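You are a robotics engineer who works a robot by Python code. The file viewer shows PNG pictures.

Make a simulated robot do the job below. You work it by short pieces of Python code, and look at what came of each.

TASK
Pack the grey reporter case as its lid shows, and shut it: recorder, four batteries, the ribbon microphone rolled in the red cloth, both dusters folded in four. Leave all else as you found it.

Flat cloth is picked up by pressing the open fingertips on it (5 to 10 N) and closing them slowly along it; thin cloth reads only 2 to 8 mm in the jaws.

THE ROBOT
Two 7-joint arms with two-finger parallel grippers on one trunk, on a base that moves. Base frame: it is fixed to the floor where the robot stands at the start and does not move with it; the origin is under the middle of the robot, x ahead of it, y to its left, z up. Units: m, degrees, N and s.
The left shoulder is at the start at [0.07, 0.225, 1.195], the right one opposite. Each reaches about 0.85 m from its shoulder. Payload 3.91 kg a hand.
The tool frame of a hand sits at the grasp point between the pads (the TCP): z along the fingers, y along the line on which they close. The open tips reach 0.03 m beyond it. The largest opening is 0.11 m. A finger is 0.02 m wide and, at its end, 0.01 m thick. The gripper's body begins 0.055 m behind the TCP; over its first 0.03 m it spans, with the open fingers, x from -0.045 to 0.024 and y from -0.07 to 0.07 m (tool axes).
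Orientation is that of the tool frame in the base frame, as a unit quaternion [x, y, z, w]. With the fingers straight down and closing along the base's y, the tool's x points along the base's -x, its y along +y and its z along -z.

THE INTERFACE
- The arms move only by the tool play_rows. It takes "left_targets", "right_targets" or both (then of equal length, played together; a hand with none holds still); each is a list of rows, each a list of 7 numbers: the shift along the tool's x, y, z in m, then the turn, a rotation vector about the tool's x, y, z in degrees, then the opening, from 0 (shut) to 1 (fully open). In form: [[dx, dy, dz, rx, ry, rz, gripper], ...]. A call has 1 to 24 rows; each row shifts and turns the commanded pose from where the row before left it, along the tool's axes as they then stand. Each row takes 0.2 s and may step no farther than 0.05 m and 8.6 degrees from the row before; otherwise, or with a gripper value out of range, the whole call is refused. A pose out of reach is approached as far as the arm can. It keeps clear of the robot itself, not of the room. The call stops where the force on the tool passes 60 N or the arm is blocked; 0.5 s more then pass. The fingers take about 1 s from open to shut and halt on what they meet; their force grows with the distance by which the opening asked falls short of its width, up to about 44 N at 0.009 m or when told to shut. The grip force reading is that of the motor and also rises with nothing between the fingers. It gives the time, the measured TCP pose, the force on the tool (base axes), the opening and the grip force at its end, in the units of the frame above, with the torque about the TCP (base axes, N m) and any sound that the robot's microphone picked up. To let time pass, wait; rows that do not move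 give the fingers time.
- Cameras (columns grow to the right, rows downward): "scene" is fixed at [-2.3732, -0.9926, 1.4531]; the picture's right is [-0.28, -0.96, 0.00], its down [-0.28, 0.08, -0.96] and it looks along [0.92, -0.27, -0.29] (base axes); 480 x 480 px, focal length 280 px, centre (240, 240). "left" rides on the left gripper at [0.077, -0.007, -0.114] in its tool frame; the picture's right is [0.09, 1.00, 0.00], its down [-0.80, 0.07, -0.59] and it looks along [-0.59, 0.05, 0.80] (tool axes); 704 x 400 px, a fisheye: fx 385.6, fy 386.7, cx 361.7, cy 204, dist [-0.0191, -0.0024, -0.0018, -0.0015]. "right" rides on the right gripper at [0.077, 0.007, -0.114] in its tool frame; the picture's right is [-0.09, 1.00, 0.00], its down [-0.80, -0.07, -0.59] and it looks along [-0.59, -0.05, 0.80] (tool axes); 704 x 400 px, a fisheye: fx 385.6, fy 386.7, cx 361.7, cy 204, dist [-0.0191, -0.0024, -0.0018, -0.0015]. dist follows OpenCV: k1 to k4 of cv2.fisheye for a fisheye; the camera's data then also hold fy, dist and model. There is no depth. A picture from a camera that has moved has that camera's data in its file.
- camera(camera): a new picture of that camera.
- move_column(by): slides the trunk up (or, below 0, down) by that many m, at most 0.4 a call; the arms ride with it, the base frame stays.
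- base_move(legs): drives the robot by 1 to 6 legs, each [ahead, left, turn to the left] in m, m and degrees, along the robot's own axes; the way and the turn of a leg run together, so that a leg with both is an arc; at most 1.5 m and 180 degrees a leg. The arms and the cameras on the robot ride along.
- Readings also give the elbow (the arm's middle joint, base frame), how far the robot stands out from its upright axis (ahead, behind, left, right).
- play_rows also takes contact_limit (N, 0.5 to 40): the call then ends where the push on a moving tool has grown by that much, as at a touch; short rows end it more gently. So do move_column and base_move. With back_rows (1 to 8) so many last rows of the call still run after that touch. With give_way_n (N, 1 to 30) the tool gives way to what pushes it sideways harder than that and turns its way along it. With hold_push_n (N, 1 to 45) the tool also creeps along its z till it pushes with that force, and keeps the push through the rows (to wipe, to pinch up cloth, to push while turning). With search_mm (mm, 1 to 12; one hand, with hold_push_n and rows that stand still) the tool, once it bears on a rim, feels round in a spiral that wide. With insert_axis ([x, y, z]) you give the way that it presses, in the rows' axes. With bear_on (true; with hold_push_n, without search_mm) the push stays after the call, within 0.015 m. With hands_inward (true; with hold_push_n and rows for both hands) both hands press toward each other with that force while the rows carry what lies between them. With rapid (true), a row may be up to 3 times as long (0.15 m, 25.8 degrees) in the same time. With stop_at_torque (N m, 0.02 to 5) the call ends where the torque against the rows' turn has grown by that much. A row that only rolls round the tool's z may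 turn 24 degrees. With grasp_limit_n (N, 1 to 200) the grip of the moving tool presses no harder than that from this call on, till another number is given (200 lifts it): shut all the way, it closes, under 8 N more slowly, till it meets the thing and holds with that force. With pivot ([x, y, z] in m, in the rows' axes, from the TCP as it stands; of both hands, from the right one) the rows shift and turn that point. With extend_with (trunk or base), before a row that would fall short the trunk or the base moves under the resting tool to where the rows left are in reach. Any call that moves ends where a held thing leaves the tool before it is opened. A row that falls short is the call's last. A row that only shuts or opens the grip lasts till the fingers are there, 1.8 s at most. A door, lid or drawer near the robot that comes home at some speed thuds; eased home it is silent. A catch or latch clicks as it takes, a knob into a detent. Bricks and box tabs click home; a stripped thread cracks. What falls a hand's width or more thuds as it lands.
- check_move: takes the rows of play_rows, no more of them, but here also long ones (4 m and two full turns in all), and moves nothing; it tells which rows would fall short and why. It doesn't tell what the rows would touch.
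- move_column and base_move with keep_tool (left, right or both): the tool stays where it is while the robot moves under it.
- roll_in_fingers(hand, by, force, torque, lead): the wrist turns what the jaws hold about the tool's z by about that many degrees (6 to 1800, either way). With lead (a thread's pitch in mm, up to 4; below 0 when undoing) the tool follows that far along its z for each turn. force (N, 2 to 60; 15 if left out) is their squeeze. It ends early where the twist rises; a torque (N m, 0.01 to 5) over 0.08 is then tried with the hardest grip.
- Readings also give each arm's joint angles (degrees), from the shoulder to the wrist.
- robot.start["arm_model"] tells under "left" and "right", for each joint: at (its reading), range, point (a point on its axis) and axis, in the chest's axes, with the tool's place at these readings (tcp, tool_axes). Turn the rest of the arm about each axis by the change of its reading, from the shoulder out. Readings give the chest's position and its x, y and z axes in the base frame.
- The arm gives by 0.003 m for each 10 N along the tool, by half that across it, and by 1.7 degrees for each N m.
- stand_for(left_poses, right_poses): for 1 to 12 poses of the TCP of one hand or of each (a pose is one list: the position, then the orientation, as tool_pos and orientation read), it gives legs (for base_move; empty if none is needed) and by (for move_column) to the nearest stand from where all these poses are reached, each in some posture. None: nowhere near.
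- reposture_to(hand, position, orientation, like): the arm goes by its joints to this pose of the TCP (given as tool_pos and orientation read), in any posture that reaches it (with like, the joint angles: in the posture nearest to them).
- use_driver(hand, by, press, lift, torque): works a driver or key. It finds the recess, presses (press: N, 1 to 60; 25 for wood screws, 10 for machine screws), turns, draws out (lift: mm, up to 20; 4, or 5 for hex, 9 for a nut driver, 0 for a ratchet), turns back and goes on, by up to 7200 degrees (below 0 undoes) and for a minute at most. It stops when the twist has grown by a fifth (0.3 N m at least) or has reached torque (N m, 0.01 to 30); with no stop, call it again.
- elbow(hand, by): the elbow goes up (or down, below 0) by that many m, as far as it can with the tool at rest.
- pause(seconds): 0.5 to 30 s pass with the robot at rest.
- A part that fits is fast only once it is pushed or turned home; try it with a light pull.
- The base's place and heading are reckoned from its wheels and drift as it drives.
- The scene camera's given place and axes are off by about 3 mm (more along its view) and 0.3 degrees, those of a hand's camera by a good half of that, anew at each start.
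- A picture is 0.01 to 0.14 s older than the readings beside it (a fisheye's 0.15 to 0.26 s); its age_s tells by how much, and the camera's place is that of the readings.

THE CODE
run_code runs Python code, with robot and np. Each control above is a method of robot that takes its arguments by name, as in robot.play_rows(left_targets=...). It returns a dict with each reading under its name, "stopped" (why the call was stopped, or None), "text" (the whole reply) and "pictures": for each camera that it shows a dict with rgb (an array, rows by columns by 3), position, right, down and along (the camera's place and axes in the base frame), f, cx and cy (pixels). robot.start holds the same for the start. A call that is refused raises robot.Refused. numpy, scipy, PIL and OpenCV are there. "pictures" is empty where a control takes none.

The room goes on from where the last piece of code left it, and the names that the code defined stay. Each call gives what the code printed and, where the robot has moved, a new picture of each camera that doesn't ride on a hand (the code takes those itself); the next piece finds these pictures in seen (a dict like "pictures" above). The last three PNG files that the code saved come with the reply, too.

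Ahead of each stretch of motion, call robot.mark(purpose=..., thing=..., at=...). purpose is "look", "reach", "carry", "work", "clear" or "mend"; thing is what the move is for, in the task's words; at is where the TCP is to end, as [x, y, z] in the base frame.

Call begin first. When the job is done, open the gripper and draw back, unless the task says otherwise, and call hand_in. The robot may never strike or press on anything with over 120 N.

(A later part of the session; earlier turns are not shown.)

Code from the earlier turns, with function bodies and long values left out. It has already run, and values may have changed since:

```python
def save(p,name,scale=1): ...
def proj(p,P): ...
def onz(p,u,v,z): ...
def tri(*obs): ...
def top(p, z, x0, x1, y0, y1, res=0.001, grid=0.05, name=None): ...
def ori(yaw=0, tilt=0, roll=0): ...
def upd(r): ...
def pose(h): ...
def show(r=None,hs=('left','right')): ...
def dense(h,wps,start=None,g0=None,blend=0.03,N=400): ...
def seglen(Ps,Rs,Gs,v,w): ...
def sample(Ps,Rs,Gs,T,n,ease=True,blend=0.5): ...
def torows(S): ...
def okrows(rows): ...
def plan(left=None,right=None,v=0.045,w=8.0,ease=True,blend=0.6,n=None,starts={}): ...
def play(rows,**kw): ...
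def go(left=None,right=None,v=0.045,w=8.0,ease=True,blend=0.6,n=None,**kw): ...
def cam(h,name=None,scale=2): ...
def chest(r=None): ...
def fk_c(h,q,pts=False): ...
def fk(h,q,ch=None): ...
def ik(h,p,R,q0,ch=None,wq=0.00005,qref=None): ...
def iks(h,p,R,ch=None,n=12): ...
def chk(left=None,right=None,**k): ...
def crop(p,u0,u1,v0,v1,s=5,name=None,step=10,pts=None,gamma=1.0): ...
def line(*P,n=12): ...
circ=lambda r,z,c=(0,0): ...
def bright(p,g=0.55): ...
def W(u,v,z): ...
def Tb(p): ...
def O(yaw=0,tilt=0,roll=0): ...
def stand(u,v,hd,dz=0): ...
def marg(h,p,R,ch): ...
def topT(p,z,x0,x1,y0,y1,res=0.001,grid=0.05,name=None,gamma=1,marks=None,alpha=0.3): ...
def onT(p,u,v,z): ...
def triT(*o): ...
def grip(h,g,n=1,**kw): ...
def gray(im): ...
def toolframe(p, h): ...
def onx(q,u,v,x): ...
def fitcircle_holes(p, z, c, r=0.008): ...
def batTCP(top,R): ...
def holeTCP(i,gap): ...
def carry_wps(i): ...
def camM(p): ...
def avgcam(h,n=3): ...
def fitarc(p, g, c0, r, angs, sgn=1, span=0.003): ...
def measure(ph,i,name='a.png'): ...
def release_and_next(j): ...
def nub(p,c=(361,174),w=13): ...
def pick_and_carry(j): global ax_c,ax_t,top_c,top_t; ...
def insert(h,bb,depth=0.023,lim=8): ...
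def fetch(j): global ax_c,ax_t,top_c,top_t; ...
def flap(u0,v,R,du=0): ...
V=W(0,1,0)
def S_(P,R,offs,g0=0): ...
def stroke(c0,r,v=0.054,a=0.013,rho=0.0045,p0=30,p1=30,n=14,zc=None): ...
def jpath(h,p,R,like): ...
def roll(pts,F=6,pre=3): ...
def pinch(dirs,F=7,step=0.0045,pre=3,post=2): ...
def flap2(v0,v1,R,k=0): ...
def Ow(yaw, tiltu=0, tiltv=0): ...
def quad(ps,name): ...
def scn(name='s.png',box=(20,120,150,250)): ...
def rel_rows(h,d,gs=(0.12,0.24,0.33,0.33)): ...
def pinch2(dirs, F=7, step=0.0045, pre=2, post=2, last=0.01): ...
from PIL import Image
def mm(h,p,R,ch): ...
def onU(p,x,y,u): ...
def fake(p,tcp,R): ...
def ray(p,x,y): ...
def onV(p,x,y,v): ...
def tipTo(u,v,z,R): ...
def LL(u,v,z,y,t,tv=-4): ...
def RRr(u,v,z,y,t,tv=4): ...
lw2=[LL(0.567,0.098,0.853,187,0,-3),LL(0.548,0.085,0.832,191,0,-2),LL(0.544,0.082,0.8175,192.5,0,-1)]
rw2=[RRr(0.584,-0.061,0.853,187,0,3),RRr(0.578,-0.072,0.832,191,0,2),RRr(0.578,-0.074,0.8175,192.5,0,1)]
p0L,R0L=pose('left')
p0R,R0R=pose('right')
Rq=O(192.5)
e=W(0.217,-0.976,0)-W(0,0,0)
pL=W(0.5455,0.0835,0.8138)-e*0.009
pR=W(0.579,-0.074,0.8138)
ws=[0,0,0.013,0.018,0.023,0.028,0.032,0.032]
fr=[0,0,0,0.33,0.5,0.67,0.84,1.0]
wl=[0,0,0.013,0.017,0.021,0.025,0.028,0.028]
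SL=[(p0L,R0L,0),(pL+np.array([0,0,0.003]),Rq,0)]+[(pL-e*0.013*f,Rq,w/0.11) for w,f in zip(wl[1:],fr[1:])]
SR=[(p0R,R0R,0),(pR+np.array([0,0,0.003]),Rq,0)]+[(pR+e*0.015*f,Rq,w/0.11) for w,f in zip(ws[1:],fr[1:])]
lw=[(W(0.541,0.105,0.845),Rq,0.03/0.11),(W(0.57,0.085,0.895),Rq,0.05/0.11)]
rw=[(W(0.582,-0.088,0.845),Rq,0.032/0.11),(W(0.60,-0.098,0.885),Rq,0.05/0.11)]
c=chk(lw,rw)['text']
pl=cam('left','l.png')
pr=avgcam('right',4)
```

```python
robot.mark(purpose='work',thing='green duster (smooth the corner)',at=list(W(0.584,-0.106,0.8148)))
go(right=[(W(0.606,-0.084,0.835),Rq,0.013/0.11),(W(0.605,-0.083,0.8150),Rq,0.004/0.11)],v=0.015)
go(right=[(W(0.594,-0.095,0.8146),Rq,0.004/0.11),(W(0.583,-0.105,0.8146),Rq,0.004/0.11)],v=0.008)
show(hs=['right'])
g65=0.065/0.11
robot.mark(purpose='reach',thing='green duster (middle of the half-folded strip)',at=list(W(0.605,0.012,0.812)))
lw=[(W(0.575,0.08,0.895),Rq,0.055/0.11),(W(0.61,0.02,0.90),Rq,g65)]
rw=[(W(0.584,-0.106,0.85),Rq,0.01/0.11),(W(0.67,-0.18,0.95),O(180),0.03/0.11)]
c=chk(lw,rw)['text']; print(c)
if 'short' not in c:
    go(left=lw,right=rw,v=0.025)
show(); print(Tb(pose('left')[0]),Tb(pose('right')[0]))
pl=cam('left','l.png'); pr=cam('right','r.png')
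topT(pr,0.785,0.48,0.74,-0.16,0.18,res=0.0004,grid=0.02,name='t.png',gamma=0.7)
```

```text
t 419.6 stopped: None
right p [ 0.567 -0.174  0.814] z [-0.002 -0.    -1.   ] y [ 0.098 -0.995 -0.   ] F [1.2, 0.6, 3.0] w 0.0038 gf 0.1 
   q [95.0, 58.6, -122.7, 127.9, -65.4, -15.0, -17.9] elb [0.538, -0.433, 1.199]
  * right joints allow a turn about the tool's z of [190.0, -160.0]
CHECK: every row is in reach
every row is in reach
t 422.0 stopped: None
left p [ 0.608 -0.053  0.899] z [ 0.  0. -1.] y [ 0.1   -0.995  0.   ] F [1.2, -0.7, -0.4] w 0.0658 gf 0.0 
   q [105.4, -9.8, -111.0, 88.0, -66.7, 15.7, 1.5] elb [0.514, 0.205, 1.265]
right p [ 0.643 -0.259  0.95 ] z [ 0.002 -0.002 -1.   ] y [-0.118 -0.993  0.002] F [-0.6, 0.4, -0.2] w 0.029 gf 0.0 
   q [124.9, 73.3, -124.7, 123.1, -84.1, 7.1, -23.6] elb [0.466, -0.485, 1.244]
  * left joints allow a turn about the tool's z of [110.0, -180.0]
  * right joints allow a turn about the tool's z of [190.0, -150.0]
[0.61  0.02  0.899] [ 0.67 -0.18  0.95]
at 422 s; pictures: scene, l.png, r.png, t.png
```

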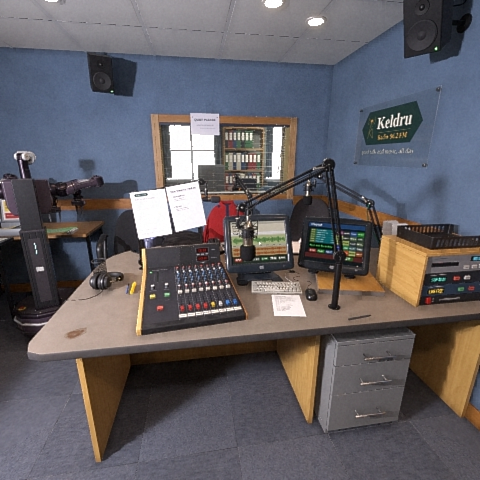

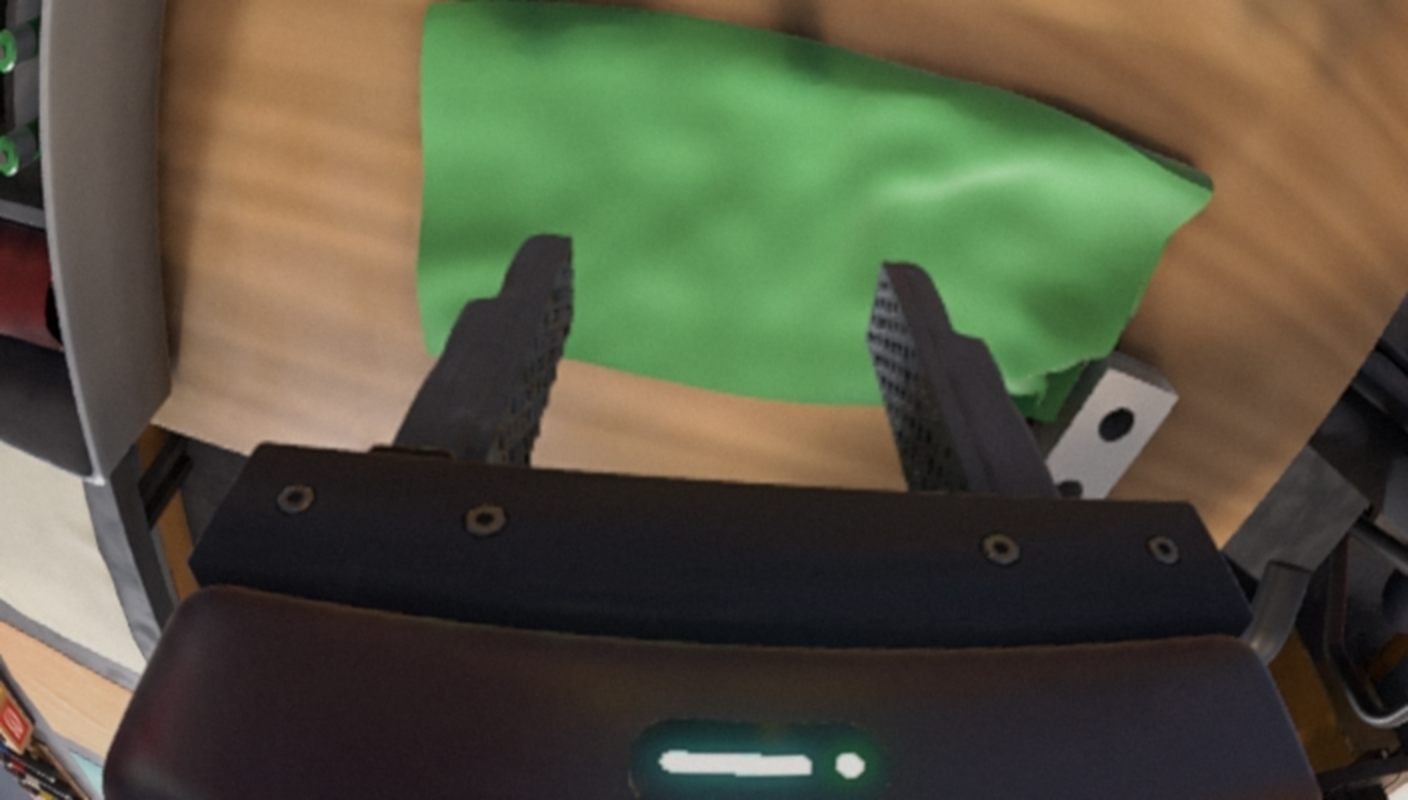

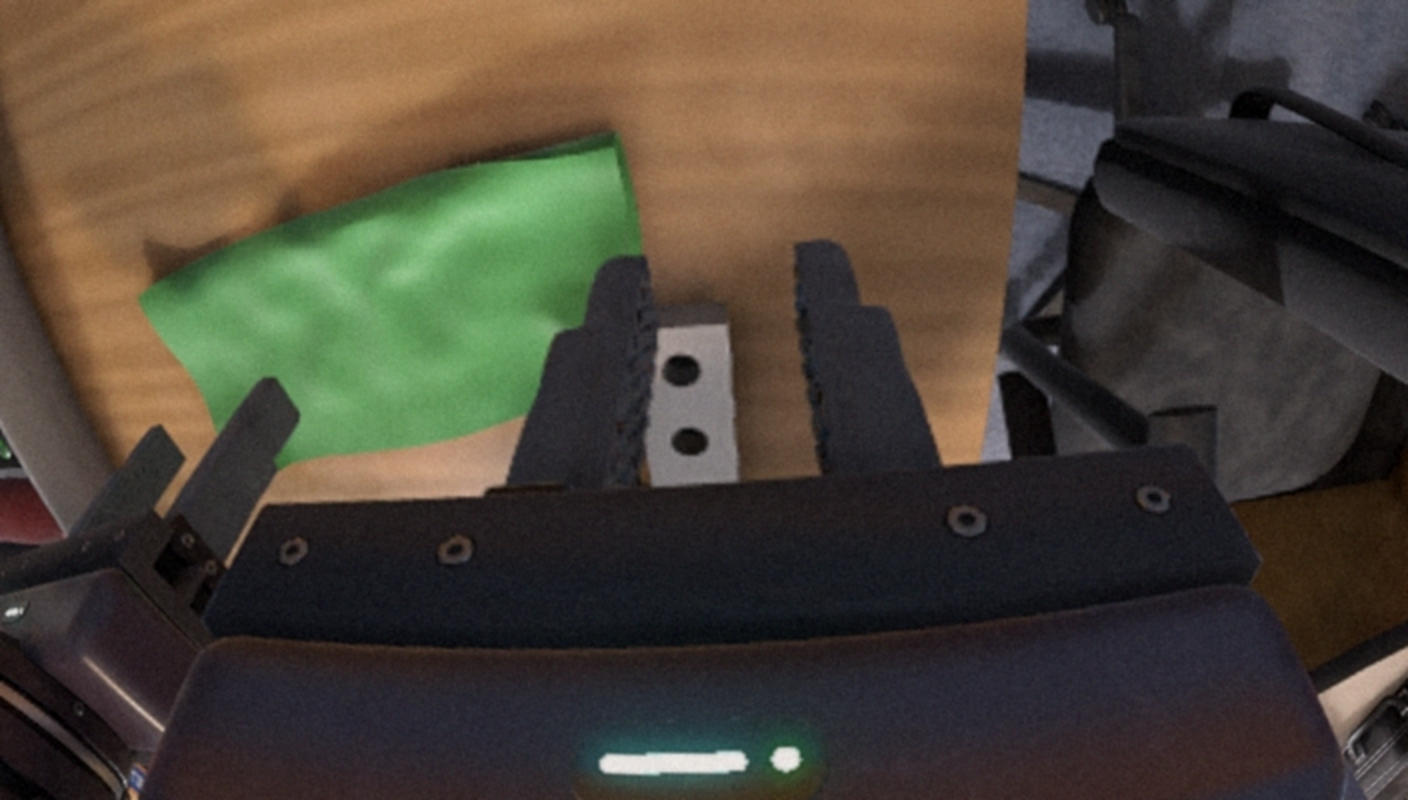

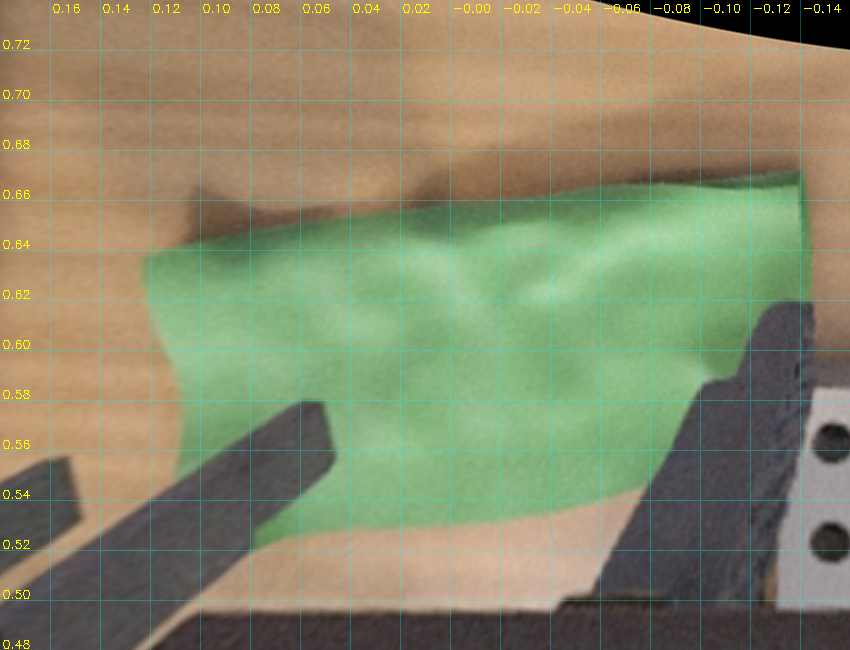

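```python
pl=avgcam('left',4)
topT(pl,0.784,0.50,0.70,-0.16,0.15,res=0.00025,grid=0.02,name='t.png',gamma=0.7)
for px in [(425,5),(800,35),(1212,185),(1165,245),(1112,355),(1055,420),(1010,395),(800,402),(570,360),(428,352),(418,270)]:
    print(px,onT(pl,px[0]/2,px[1]/2,0.785))
a=np.asarray(pl['rgb']).astype(float)[60:230,450:630]
a=np.clip((a/190.)**0.7*255,0,255).astype(np.uint8)
Image.fromarray(a).resize((1080,1020),Image.BICUBIC).save('c.png')
```

```text
(425, 5) [0.638 0.122 0.785]
(800, 35) [0.658 0.011 0.785]
(1212, 185) [ 0.67  -0.144  0.785]
(1165, 245) [ 0.641 -0.138  0.785]
(1112, 355) [ 0.593 -0.143  0.785]
(1055, 420) [ 0.558 -0.136  0.785]
(1010, 395) [ 0.562 -0.111  0.785]
(800, 402) [ 0.534 -0.034  0.785]
(570, 360) [0.527 0.05  0.785]
(428, 352) [0.515 0.103 0.785]
(418, 270) [0.547 0.11  0.785]
at 422 s; pictures: t.png, c.png
```

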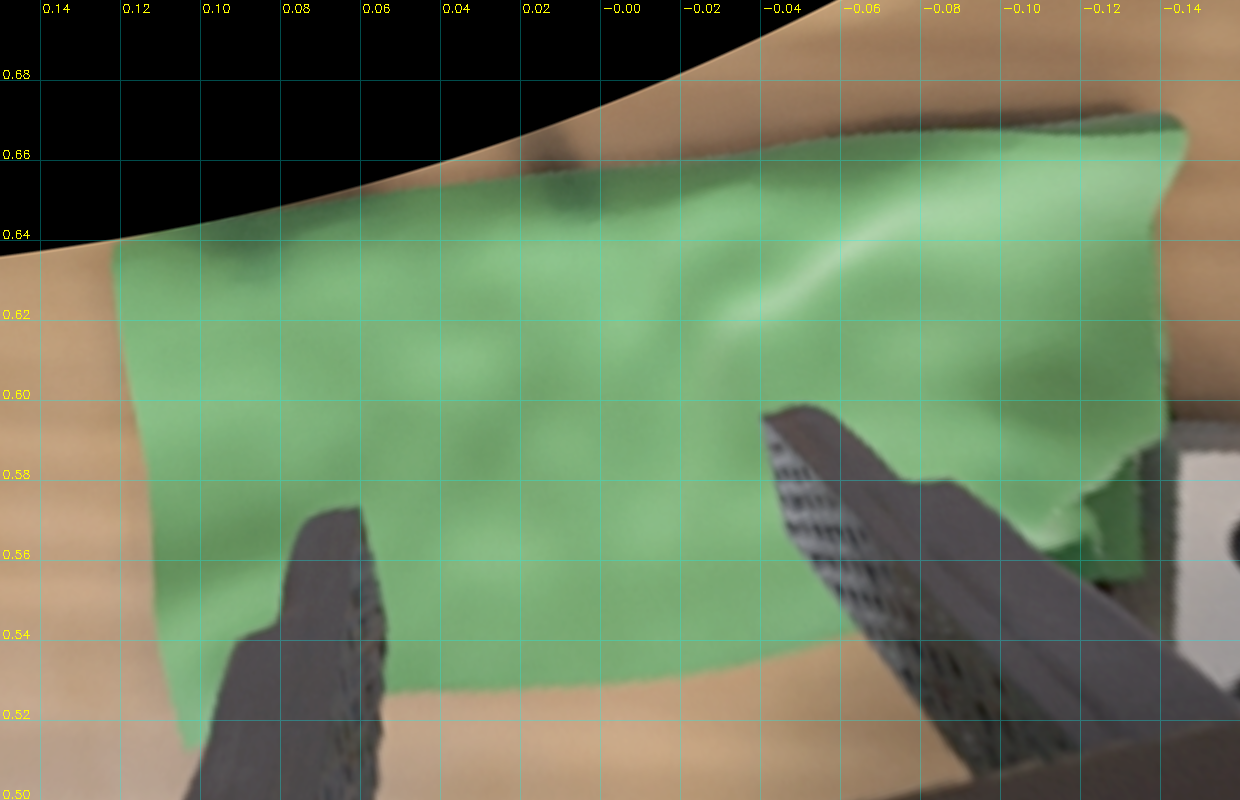

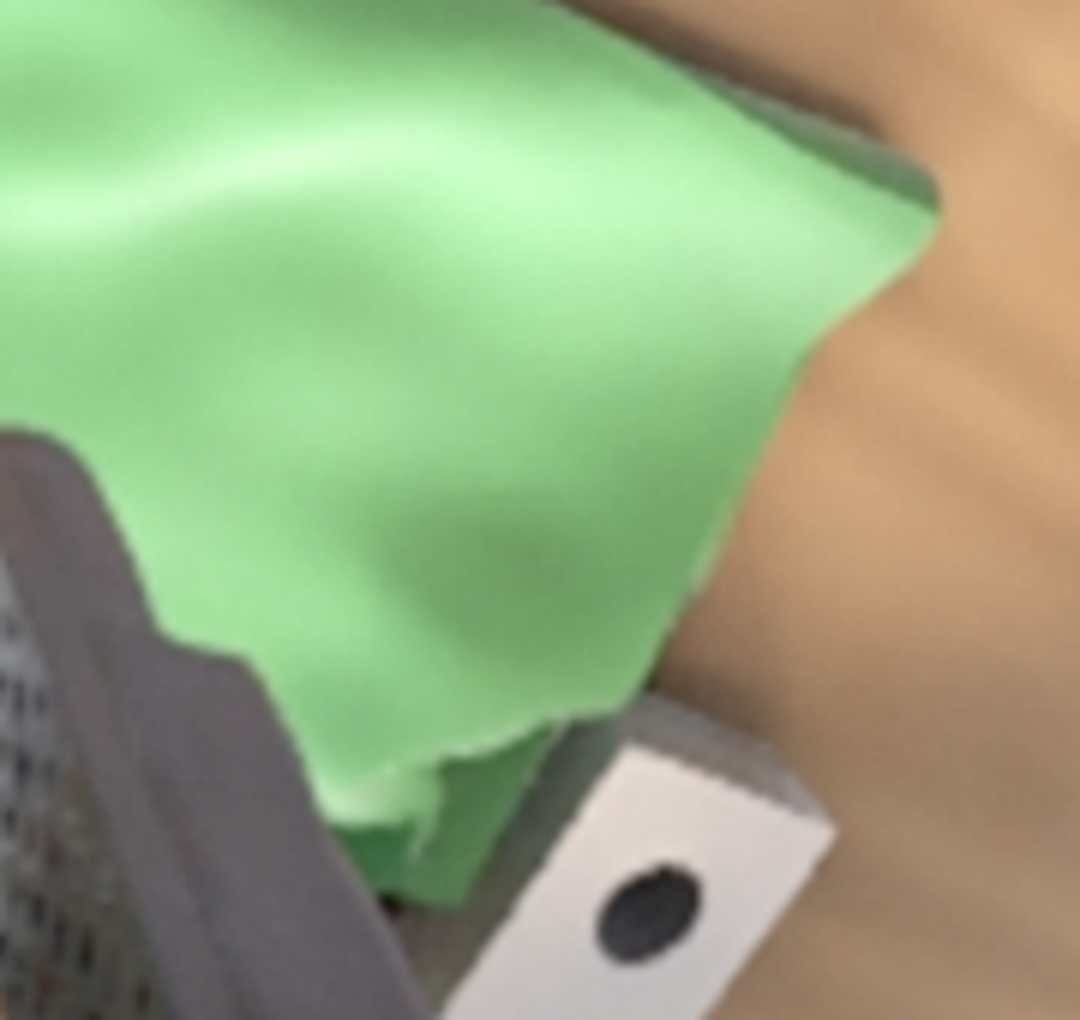

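```python
Rm=O(187.5); g60=0.060/0.11
lw=[(W(0.599,-0.012,0.85),Rm,g60),(W(0.596,-0.017,0.8150),Rm,g60)]
c=chk(lw+[(W(0.592,0.012,0.81),Rm,0)])['text']; print(c)
if 'short' not in c:
    go(left=lw,v=0.025)
    show(hs=['left'])
    plb=cam('left','l0.png')
    ym=Rm.apply([0,1,0]); dm=ym if ym@V>0 else -ym
    pinch2({'left':dm},F=8,step=0.004,pre=2,post=3,last=0.009)
    show(hs=['left']); print(Tb(pose('left')[0]))
pl=cam('left','l.png'); pr=cam('right','r.png')
```

```text
CHECK: every row is in reach
every row is in reach
t 423.7 stopped: None
left p [ 0.59  -0.088  0.815] z [-0.     0.002 -1.   ] y [ 0.01  -1.    -0.002] F [1.0, -0.2, -2.7] w 0.0598 gf 0.1 
   q [93.6, -18.1, -116.5, 79.0, -63.4, 8.2, -3.4] elb [0.518, 0.164, 1.205]
  * left joints allow a turn about the tool's z of [30.0, -190.0]
t 427.6 stopped: None
left p [ 0.59  -0.063  0.812] z [-0.002 -0.004 -1.   ] y [ 0.006 -1.     0.004] F [0.0, -3.2, 7.8] w 0.0036 gf 9.4 
   q [93.8, -13.4, -117.1, 83.4, -62.2, 6.8, -4.4] elb [0.521, 0.188, 1.206]
  * left_mean force [-0.09, -3.16, 8.2]
  * right_mean force [-0.68, 0.5, -0.92]
  * left joints allow a turn about the tool's z of [70.0, -190.0]
[0.593 0.009 0.812]
at 428 s; pictures: scene, l0.png, l.png, r.png
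```

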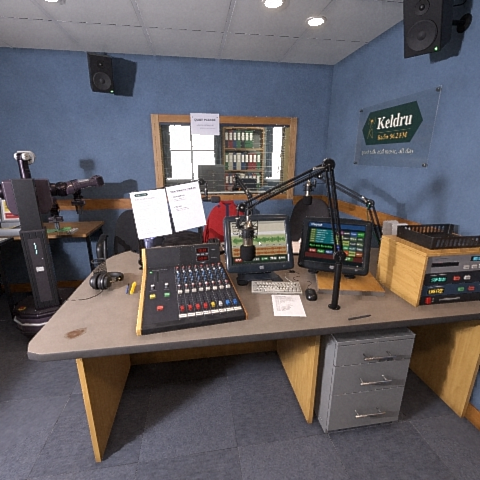

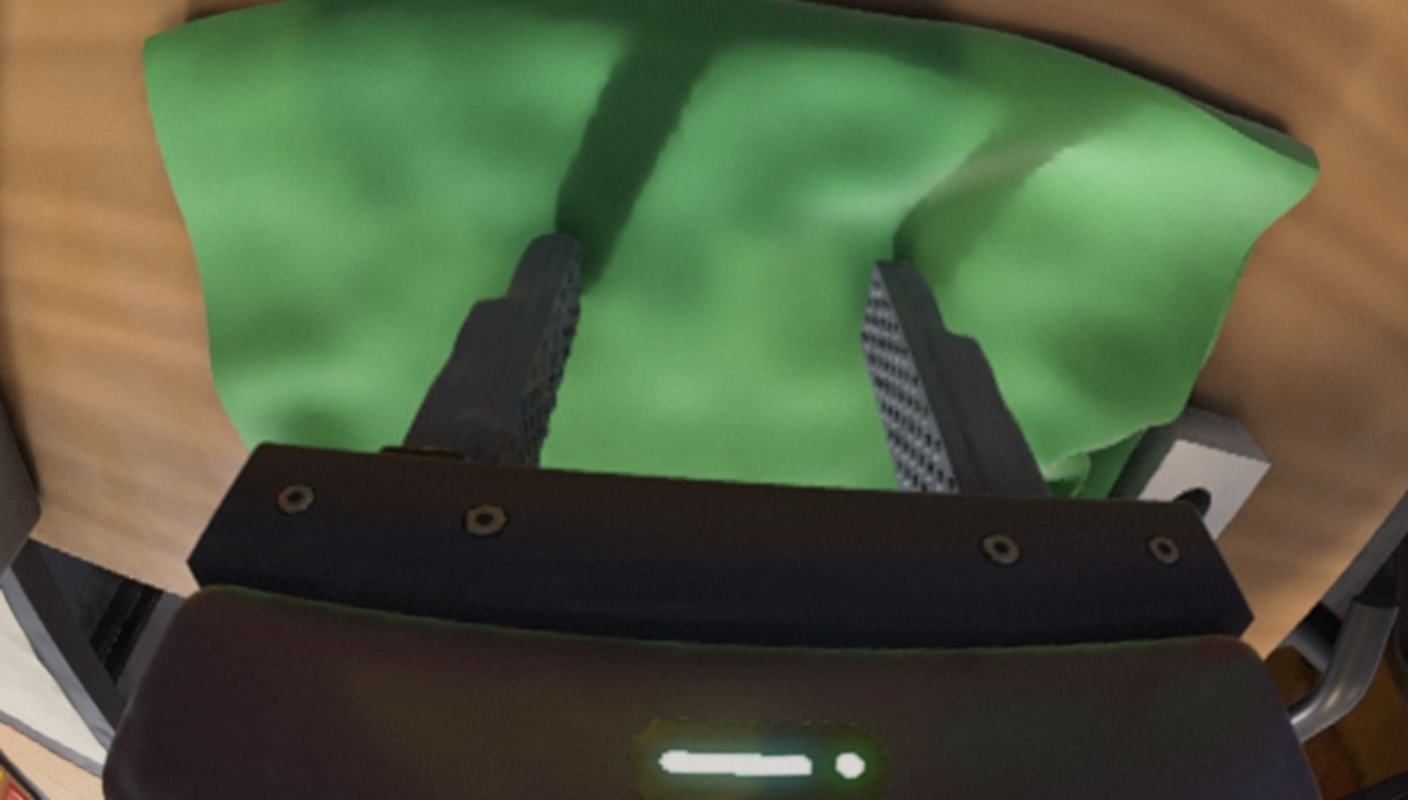

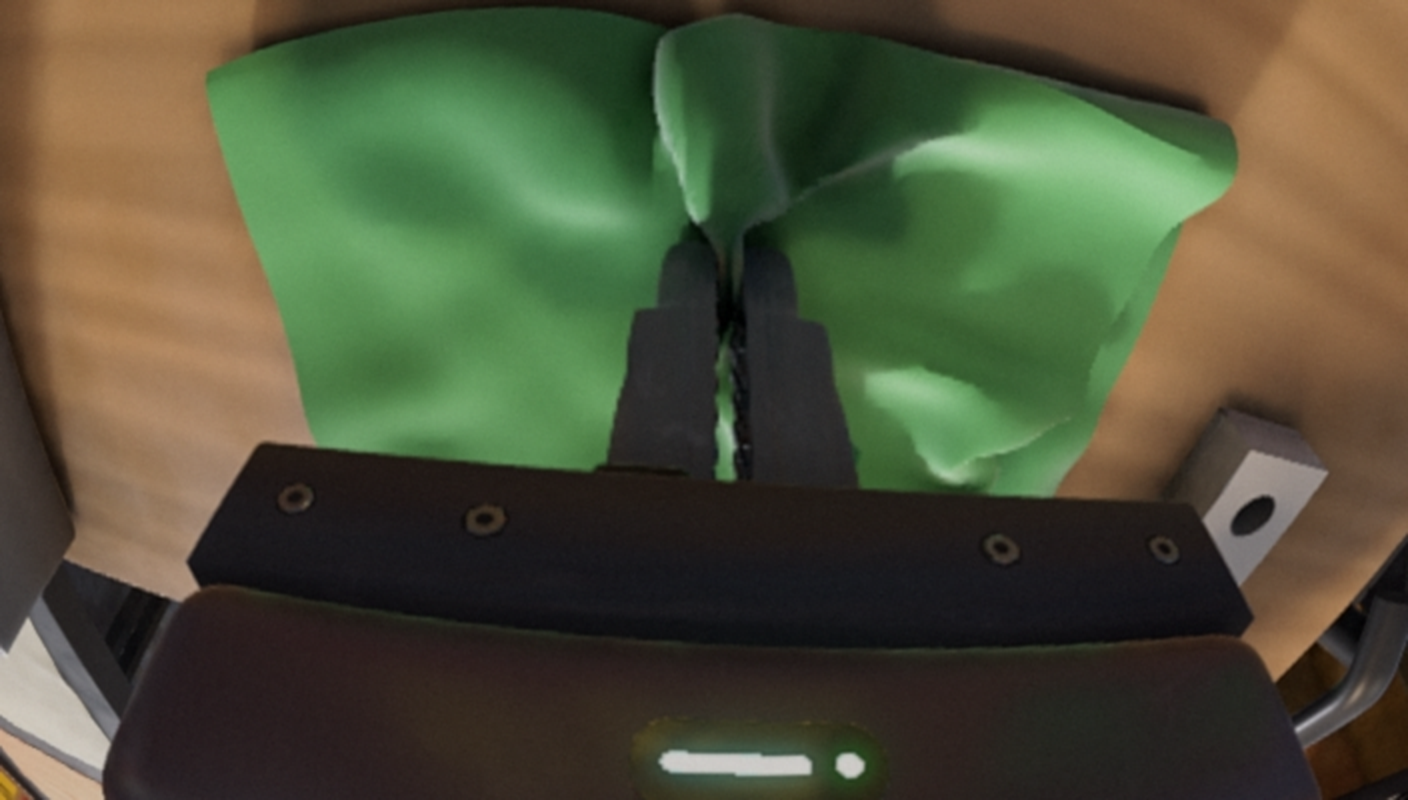

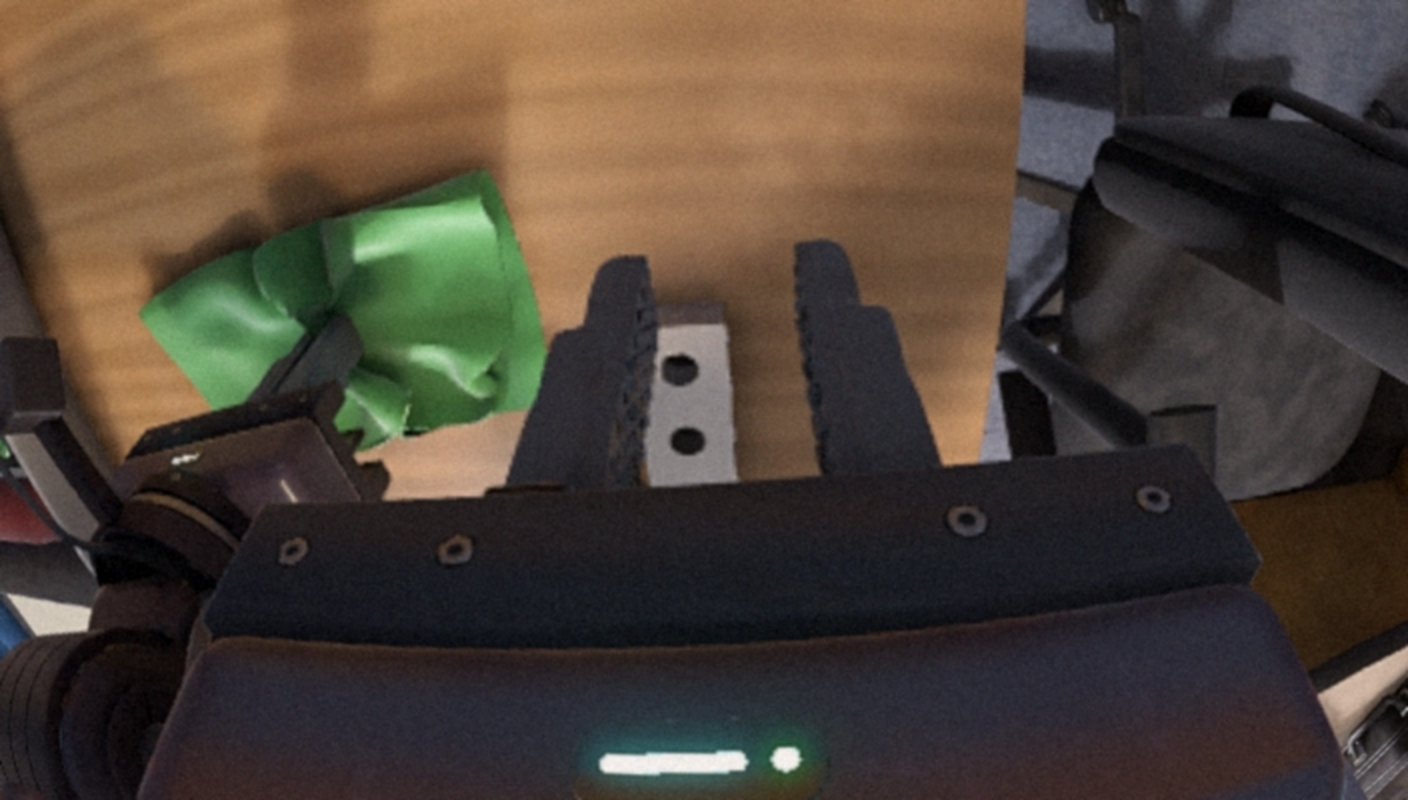

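```python
for px in [(545,352),(533,408),(488,172),(513,290),(497,385),(490,205),(140,313)]:
    print(px,onT(pr,px[0]/2,px[1]/2,0.784))
robot.mark(purpose='carry',thing='green duster, folded in four, to the dusters compartment',at=list(W(0.639,0.51,0.843)))
go(left=[(W(0.593,0.010,0.865),Rm,0)],v=0.015)
show(hs=['left']); print(Tb(pose('left')[0]))
pl=cam('left','l.png'); pr=cam('right','r.png')
a=np.asarray(pr['rgb']).astype(float)[70:260,50:300]
a=np.clip((a/190.)**0.7*255,0,255).astype(np.uint8)
Image.fromarray(a).resize((1250,950),Image.BICUBIC).save('c.png')
```

```text
(545, 352) [ 0.577 -0.095  0.784]
(533, 408) [ 0.547 -0.082  0.784]
(488, 172) [ 0.662 -0.088  0.784]
(513, 290) [ 0.609 -0.087  0.784]
(497, 385) [ 0.562 -0.068  0.784]
(490, 205) [ 0.648 -0.086  0.784]
(140, 313) [0.627 0.127 0.784]
t 429.5 stopped: None
left p [ 0.59  -0.059  0.861] z [-0.     0.006 -1.   ] y [ 0.006 -1.    -0.006] F [-0.7, 0.5, -1.0] w 0.0034 gf 8.8 
   q [99.2, -11.1, -112.0, 87.8, -66.8, 9.7, -2.8] elb [0.52, 0.199, 1.235]
  * left joints allow a turn about the tool's z of [100.0, -180.0]
[0.593 0.012 0.861]
at 430 s; pictures: scene, l.png, r.png, c.png
```

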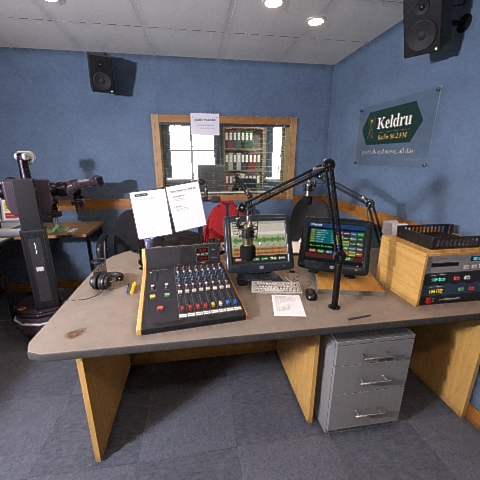

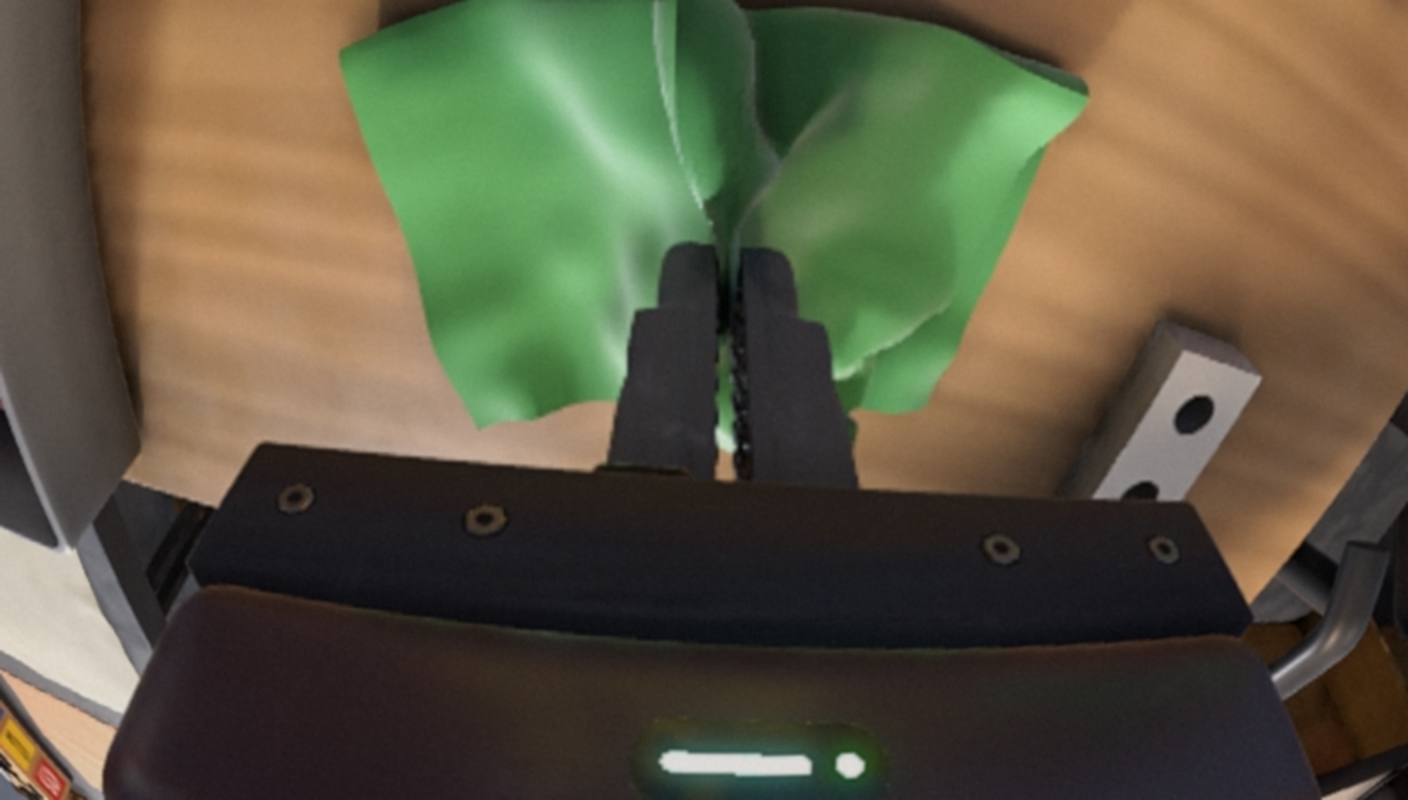

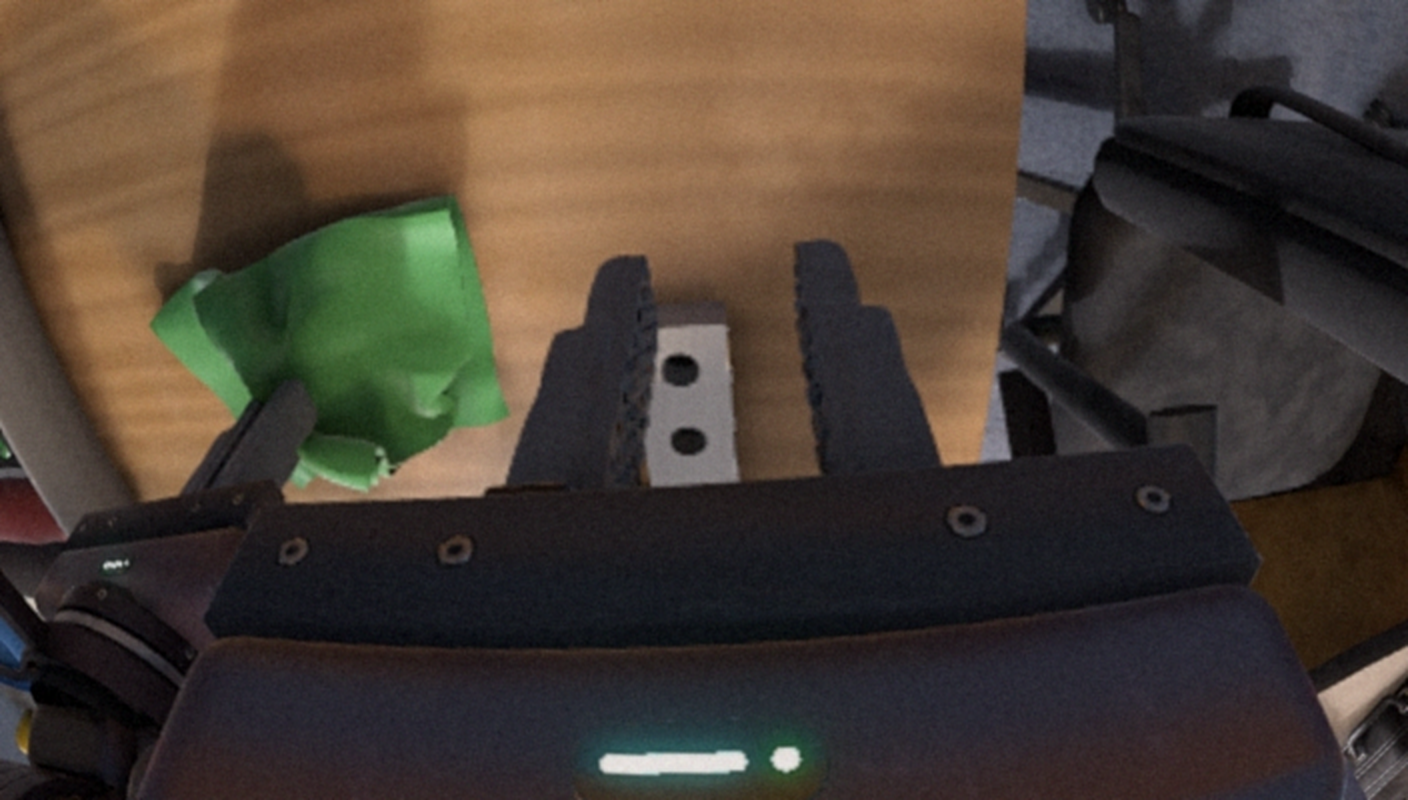

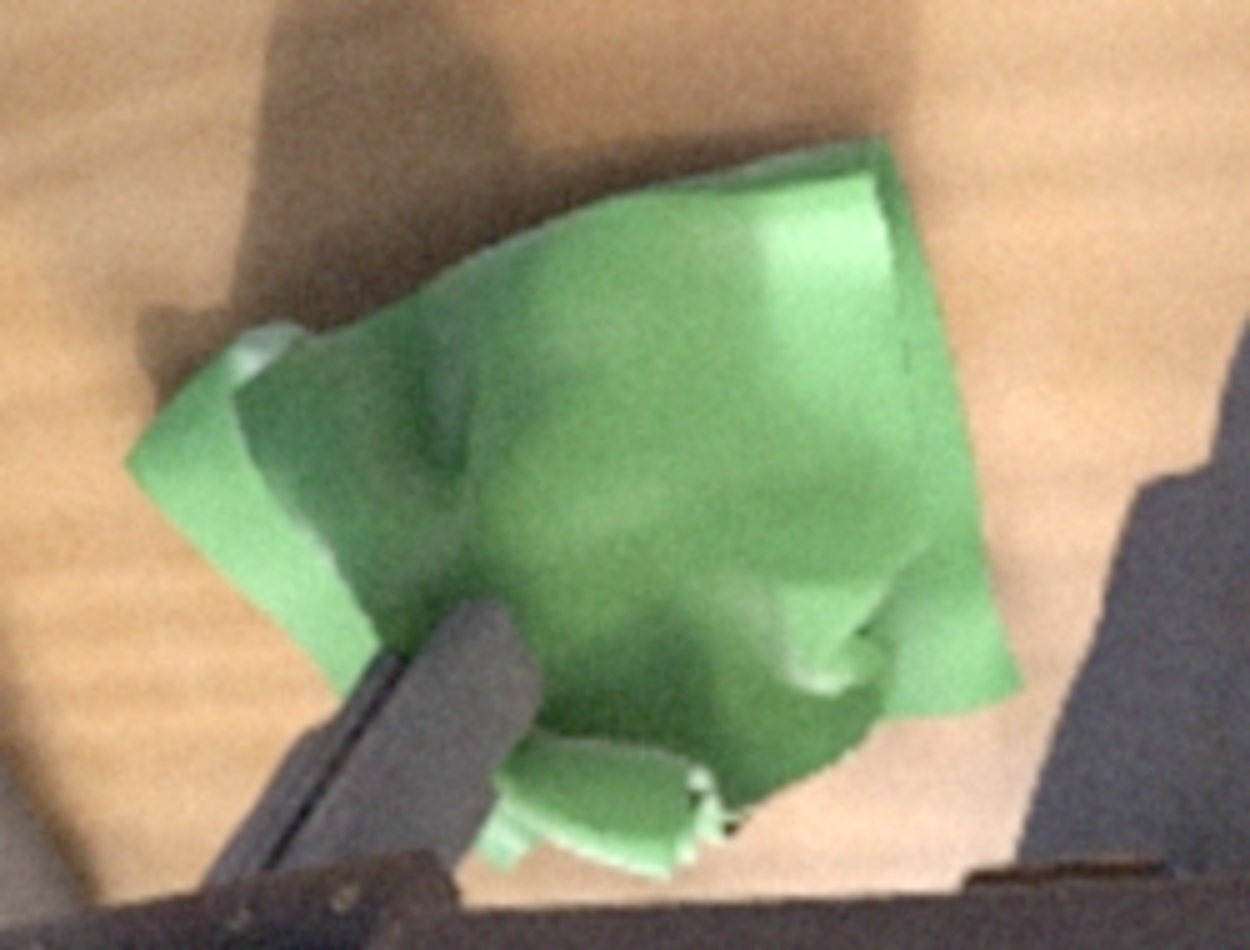

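```python
def Lw(u,v,z,y,t): R=Ow(y,t,0); return (tipTo(u,v,z,R),R,0)
wp=[Lw(0.598,0.025,0.935,186,1),Lw(0.628,0.15,0.945,182,7),Lw(0.640,0.222,0.915,180,8),Lw(0.640,0.27,0.892,180,8),Lw(0.640,0.32,0.888,180,7),Lw(0.640,0.42,0.876,180,5),Lw(0.640,0.485,0.857,180,4),Lw(0.640,0.520,0.843,180,4)]
c=chk(wp)['text']; print(c)
if 'short' not in c:
    go(left=wp,v=0.022)
show(hs=['left']); print(Tb(pose('left')[0]))
pl=cam('left','l.png')
topT(pl,0.805,0.53,0.75,0.35,0.60,res=0.0003,grid=0.02,name='t.png',gamma=0.8)
```

```text
CHECK: every row is in reach
every row is in reach
t 436.8 stopped: None
left p [0.694 0.439 0.842] z [ 0.07  -0.008 -0.998] y [-0.114 -0.993  0.   ] F [-0.8, 1.3, -1.9] w 0.0034 gf 8.6 
   q [98.6, 43.1, -124.5, 70.8, -60.4, 14.1, -78.6] elb [0.405, 0.449, 1.219]
  * left joints allow a turn about the tool's z of [100.0, -270.0]
[0.636 0.52  0.842]
at 437 s; pictures: scene, l.png, t.png
```

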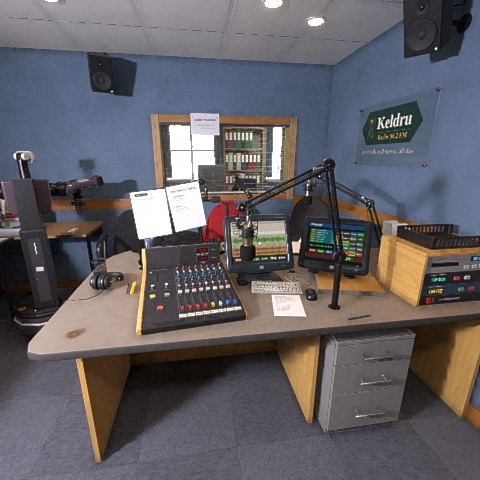

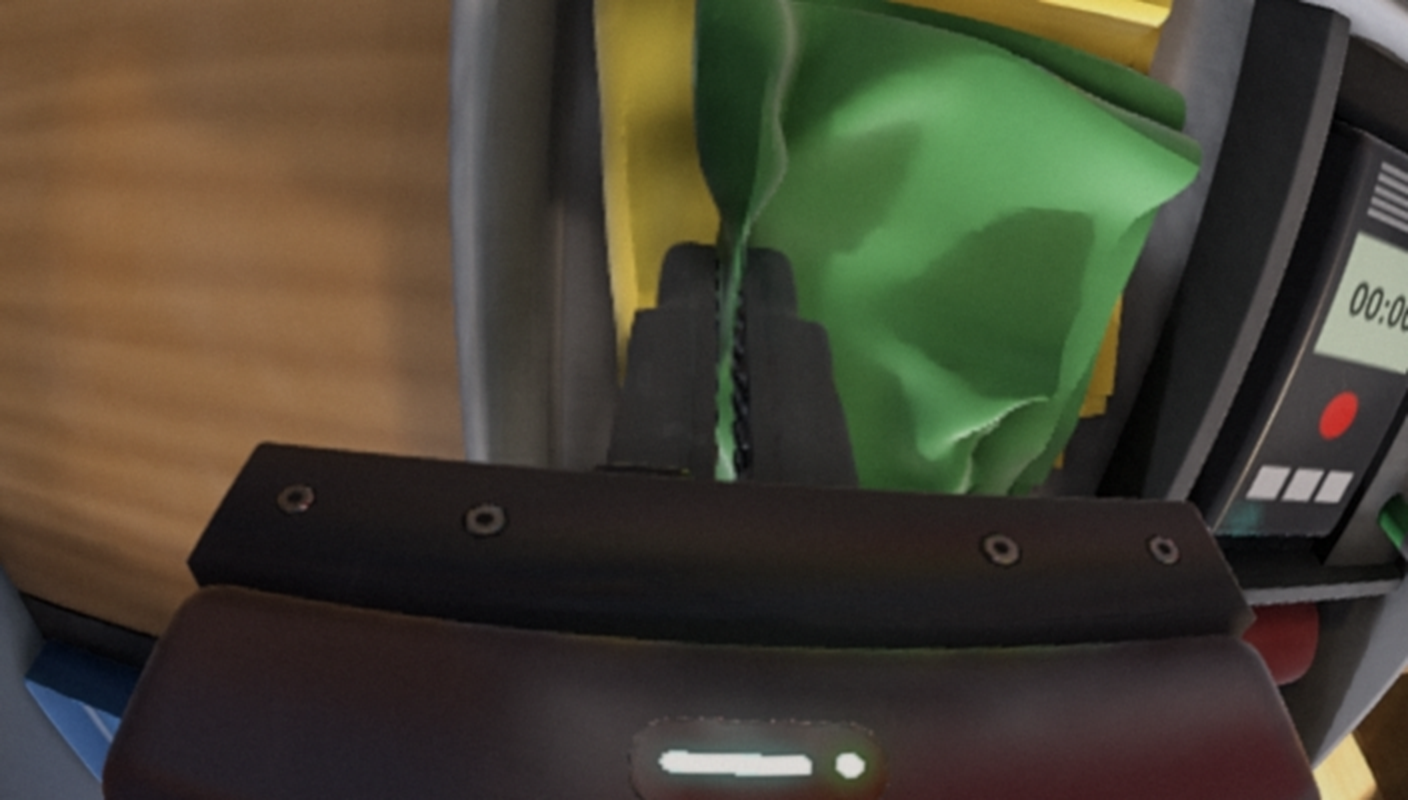

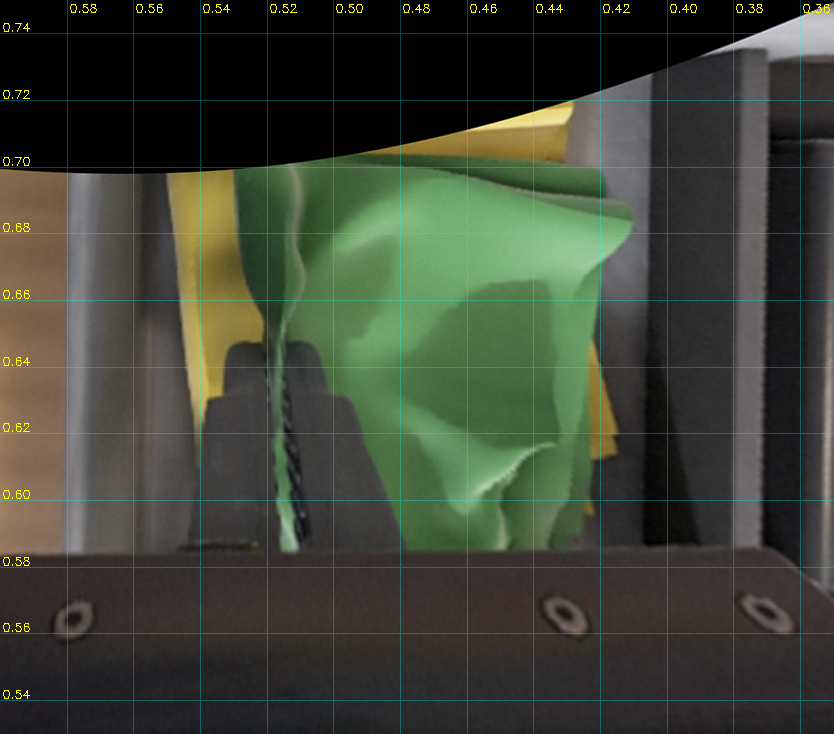

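```python
robot.mark(purpose='clear',thing='green duster',at=list(W(0.64,0.48,0.95)))
R4=Ow(180,4,0)
go(left=[(tipTo(0.641,0.523,0.841,R4),R4,0.024/0.11)],n=3)
wp=[(tipTo(0.641,0.523,0.885,R4),R4,0.026/0.11),(tipTo(0.643,0.51,0.92,R4),R4,0.04/0.11),(tipTo(0.645,0.48,0.955,R4),R4,0.07/0.11)]
go(left=wp,v=0.025)
show(hs=['left']); print(Tb(pose('left')[0]))
pl=cam('left','l.png')
topT(pl,0.803,0.52,0.75,0.37,0.60,res=0.0003,grid=0.02,name='t.png',gamma=0.7)
```

```text
t 439.7 stopped: None
left p [0.696 0.4   0.955] z [ 0.072 -0.008 -0.997] y [-0.12  -0.993 -0.   ] F [-1.0, 0.5, -1.6] w 0.0701 gf 0.0 
   q [110.8, 44.0, -119.5, 79.6, -73.8, 16.1, -74.5] elb [0.392, 0.449, 1.268]
  * left joints allow a turn about the tool's z of [110.0, -250.0]
[0.643 0.48  0.955]
at 440 s; pictures: scene, l.png, t.png
```

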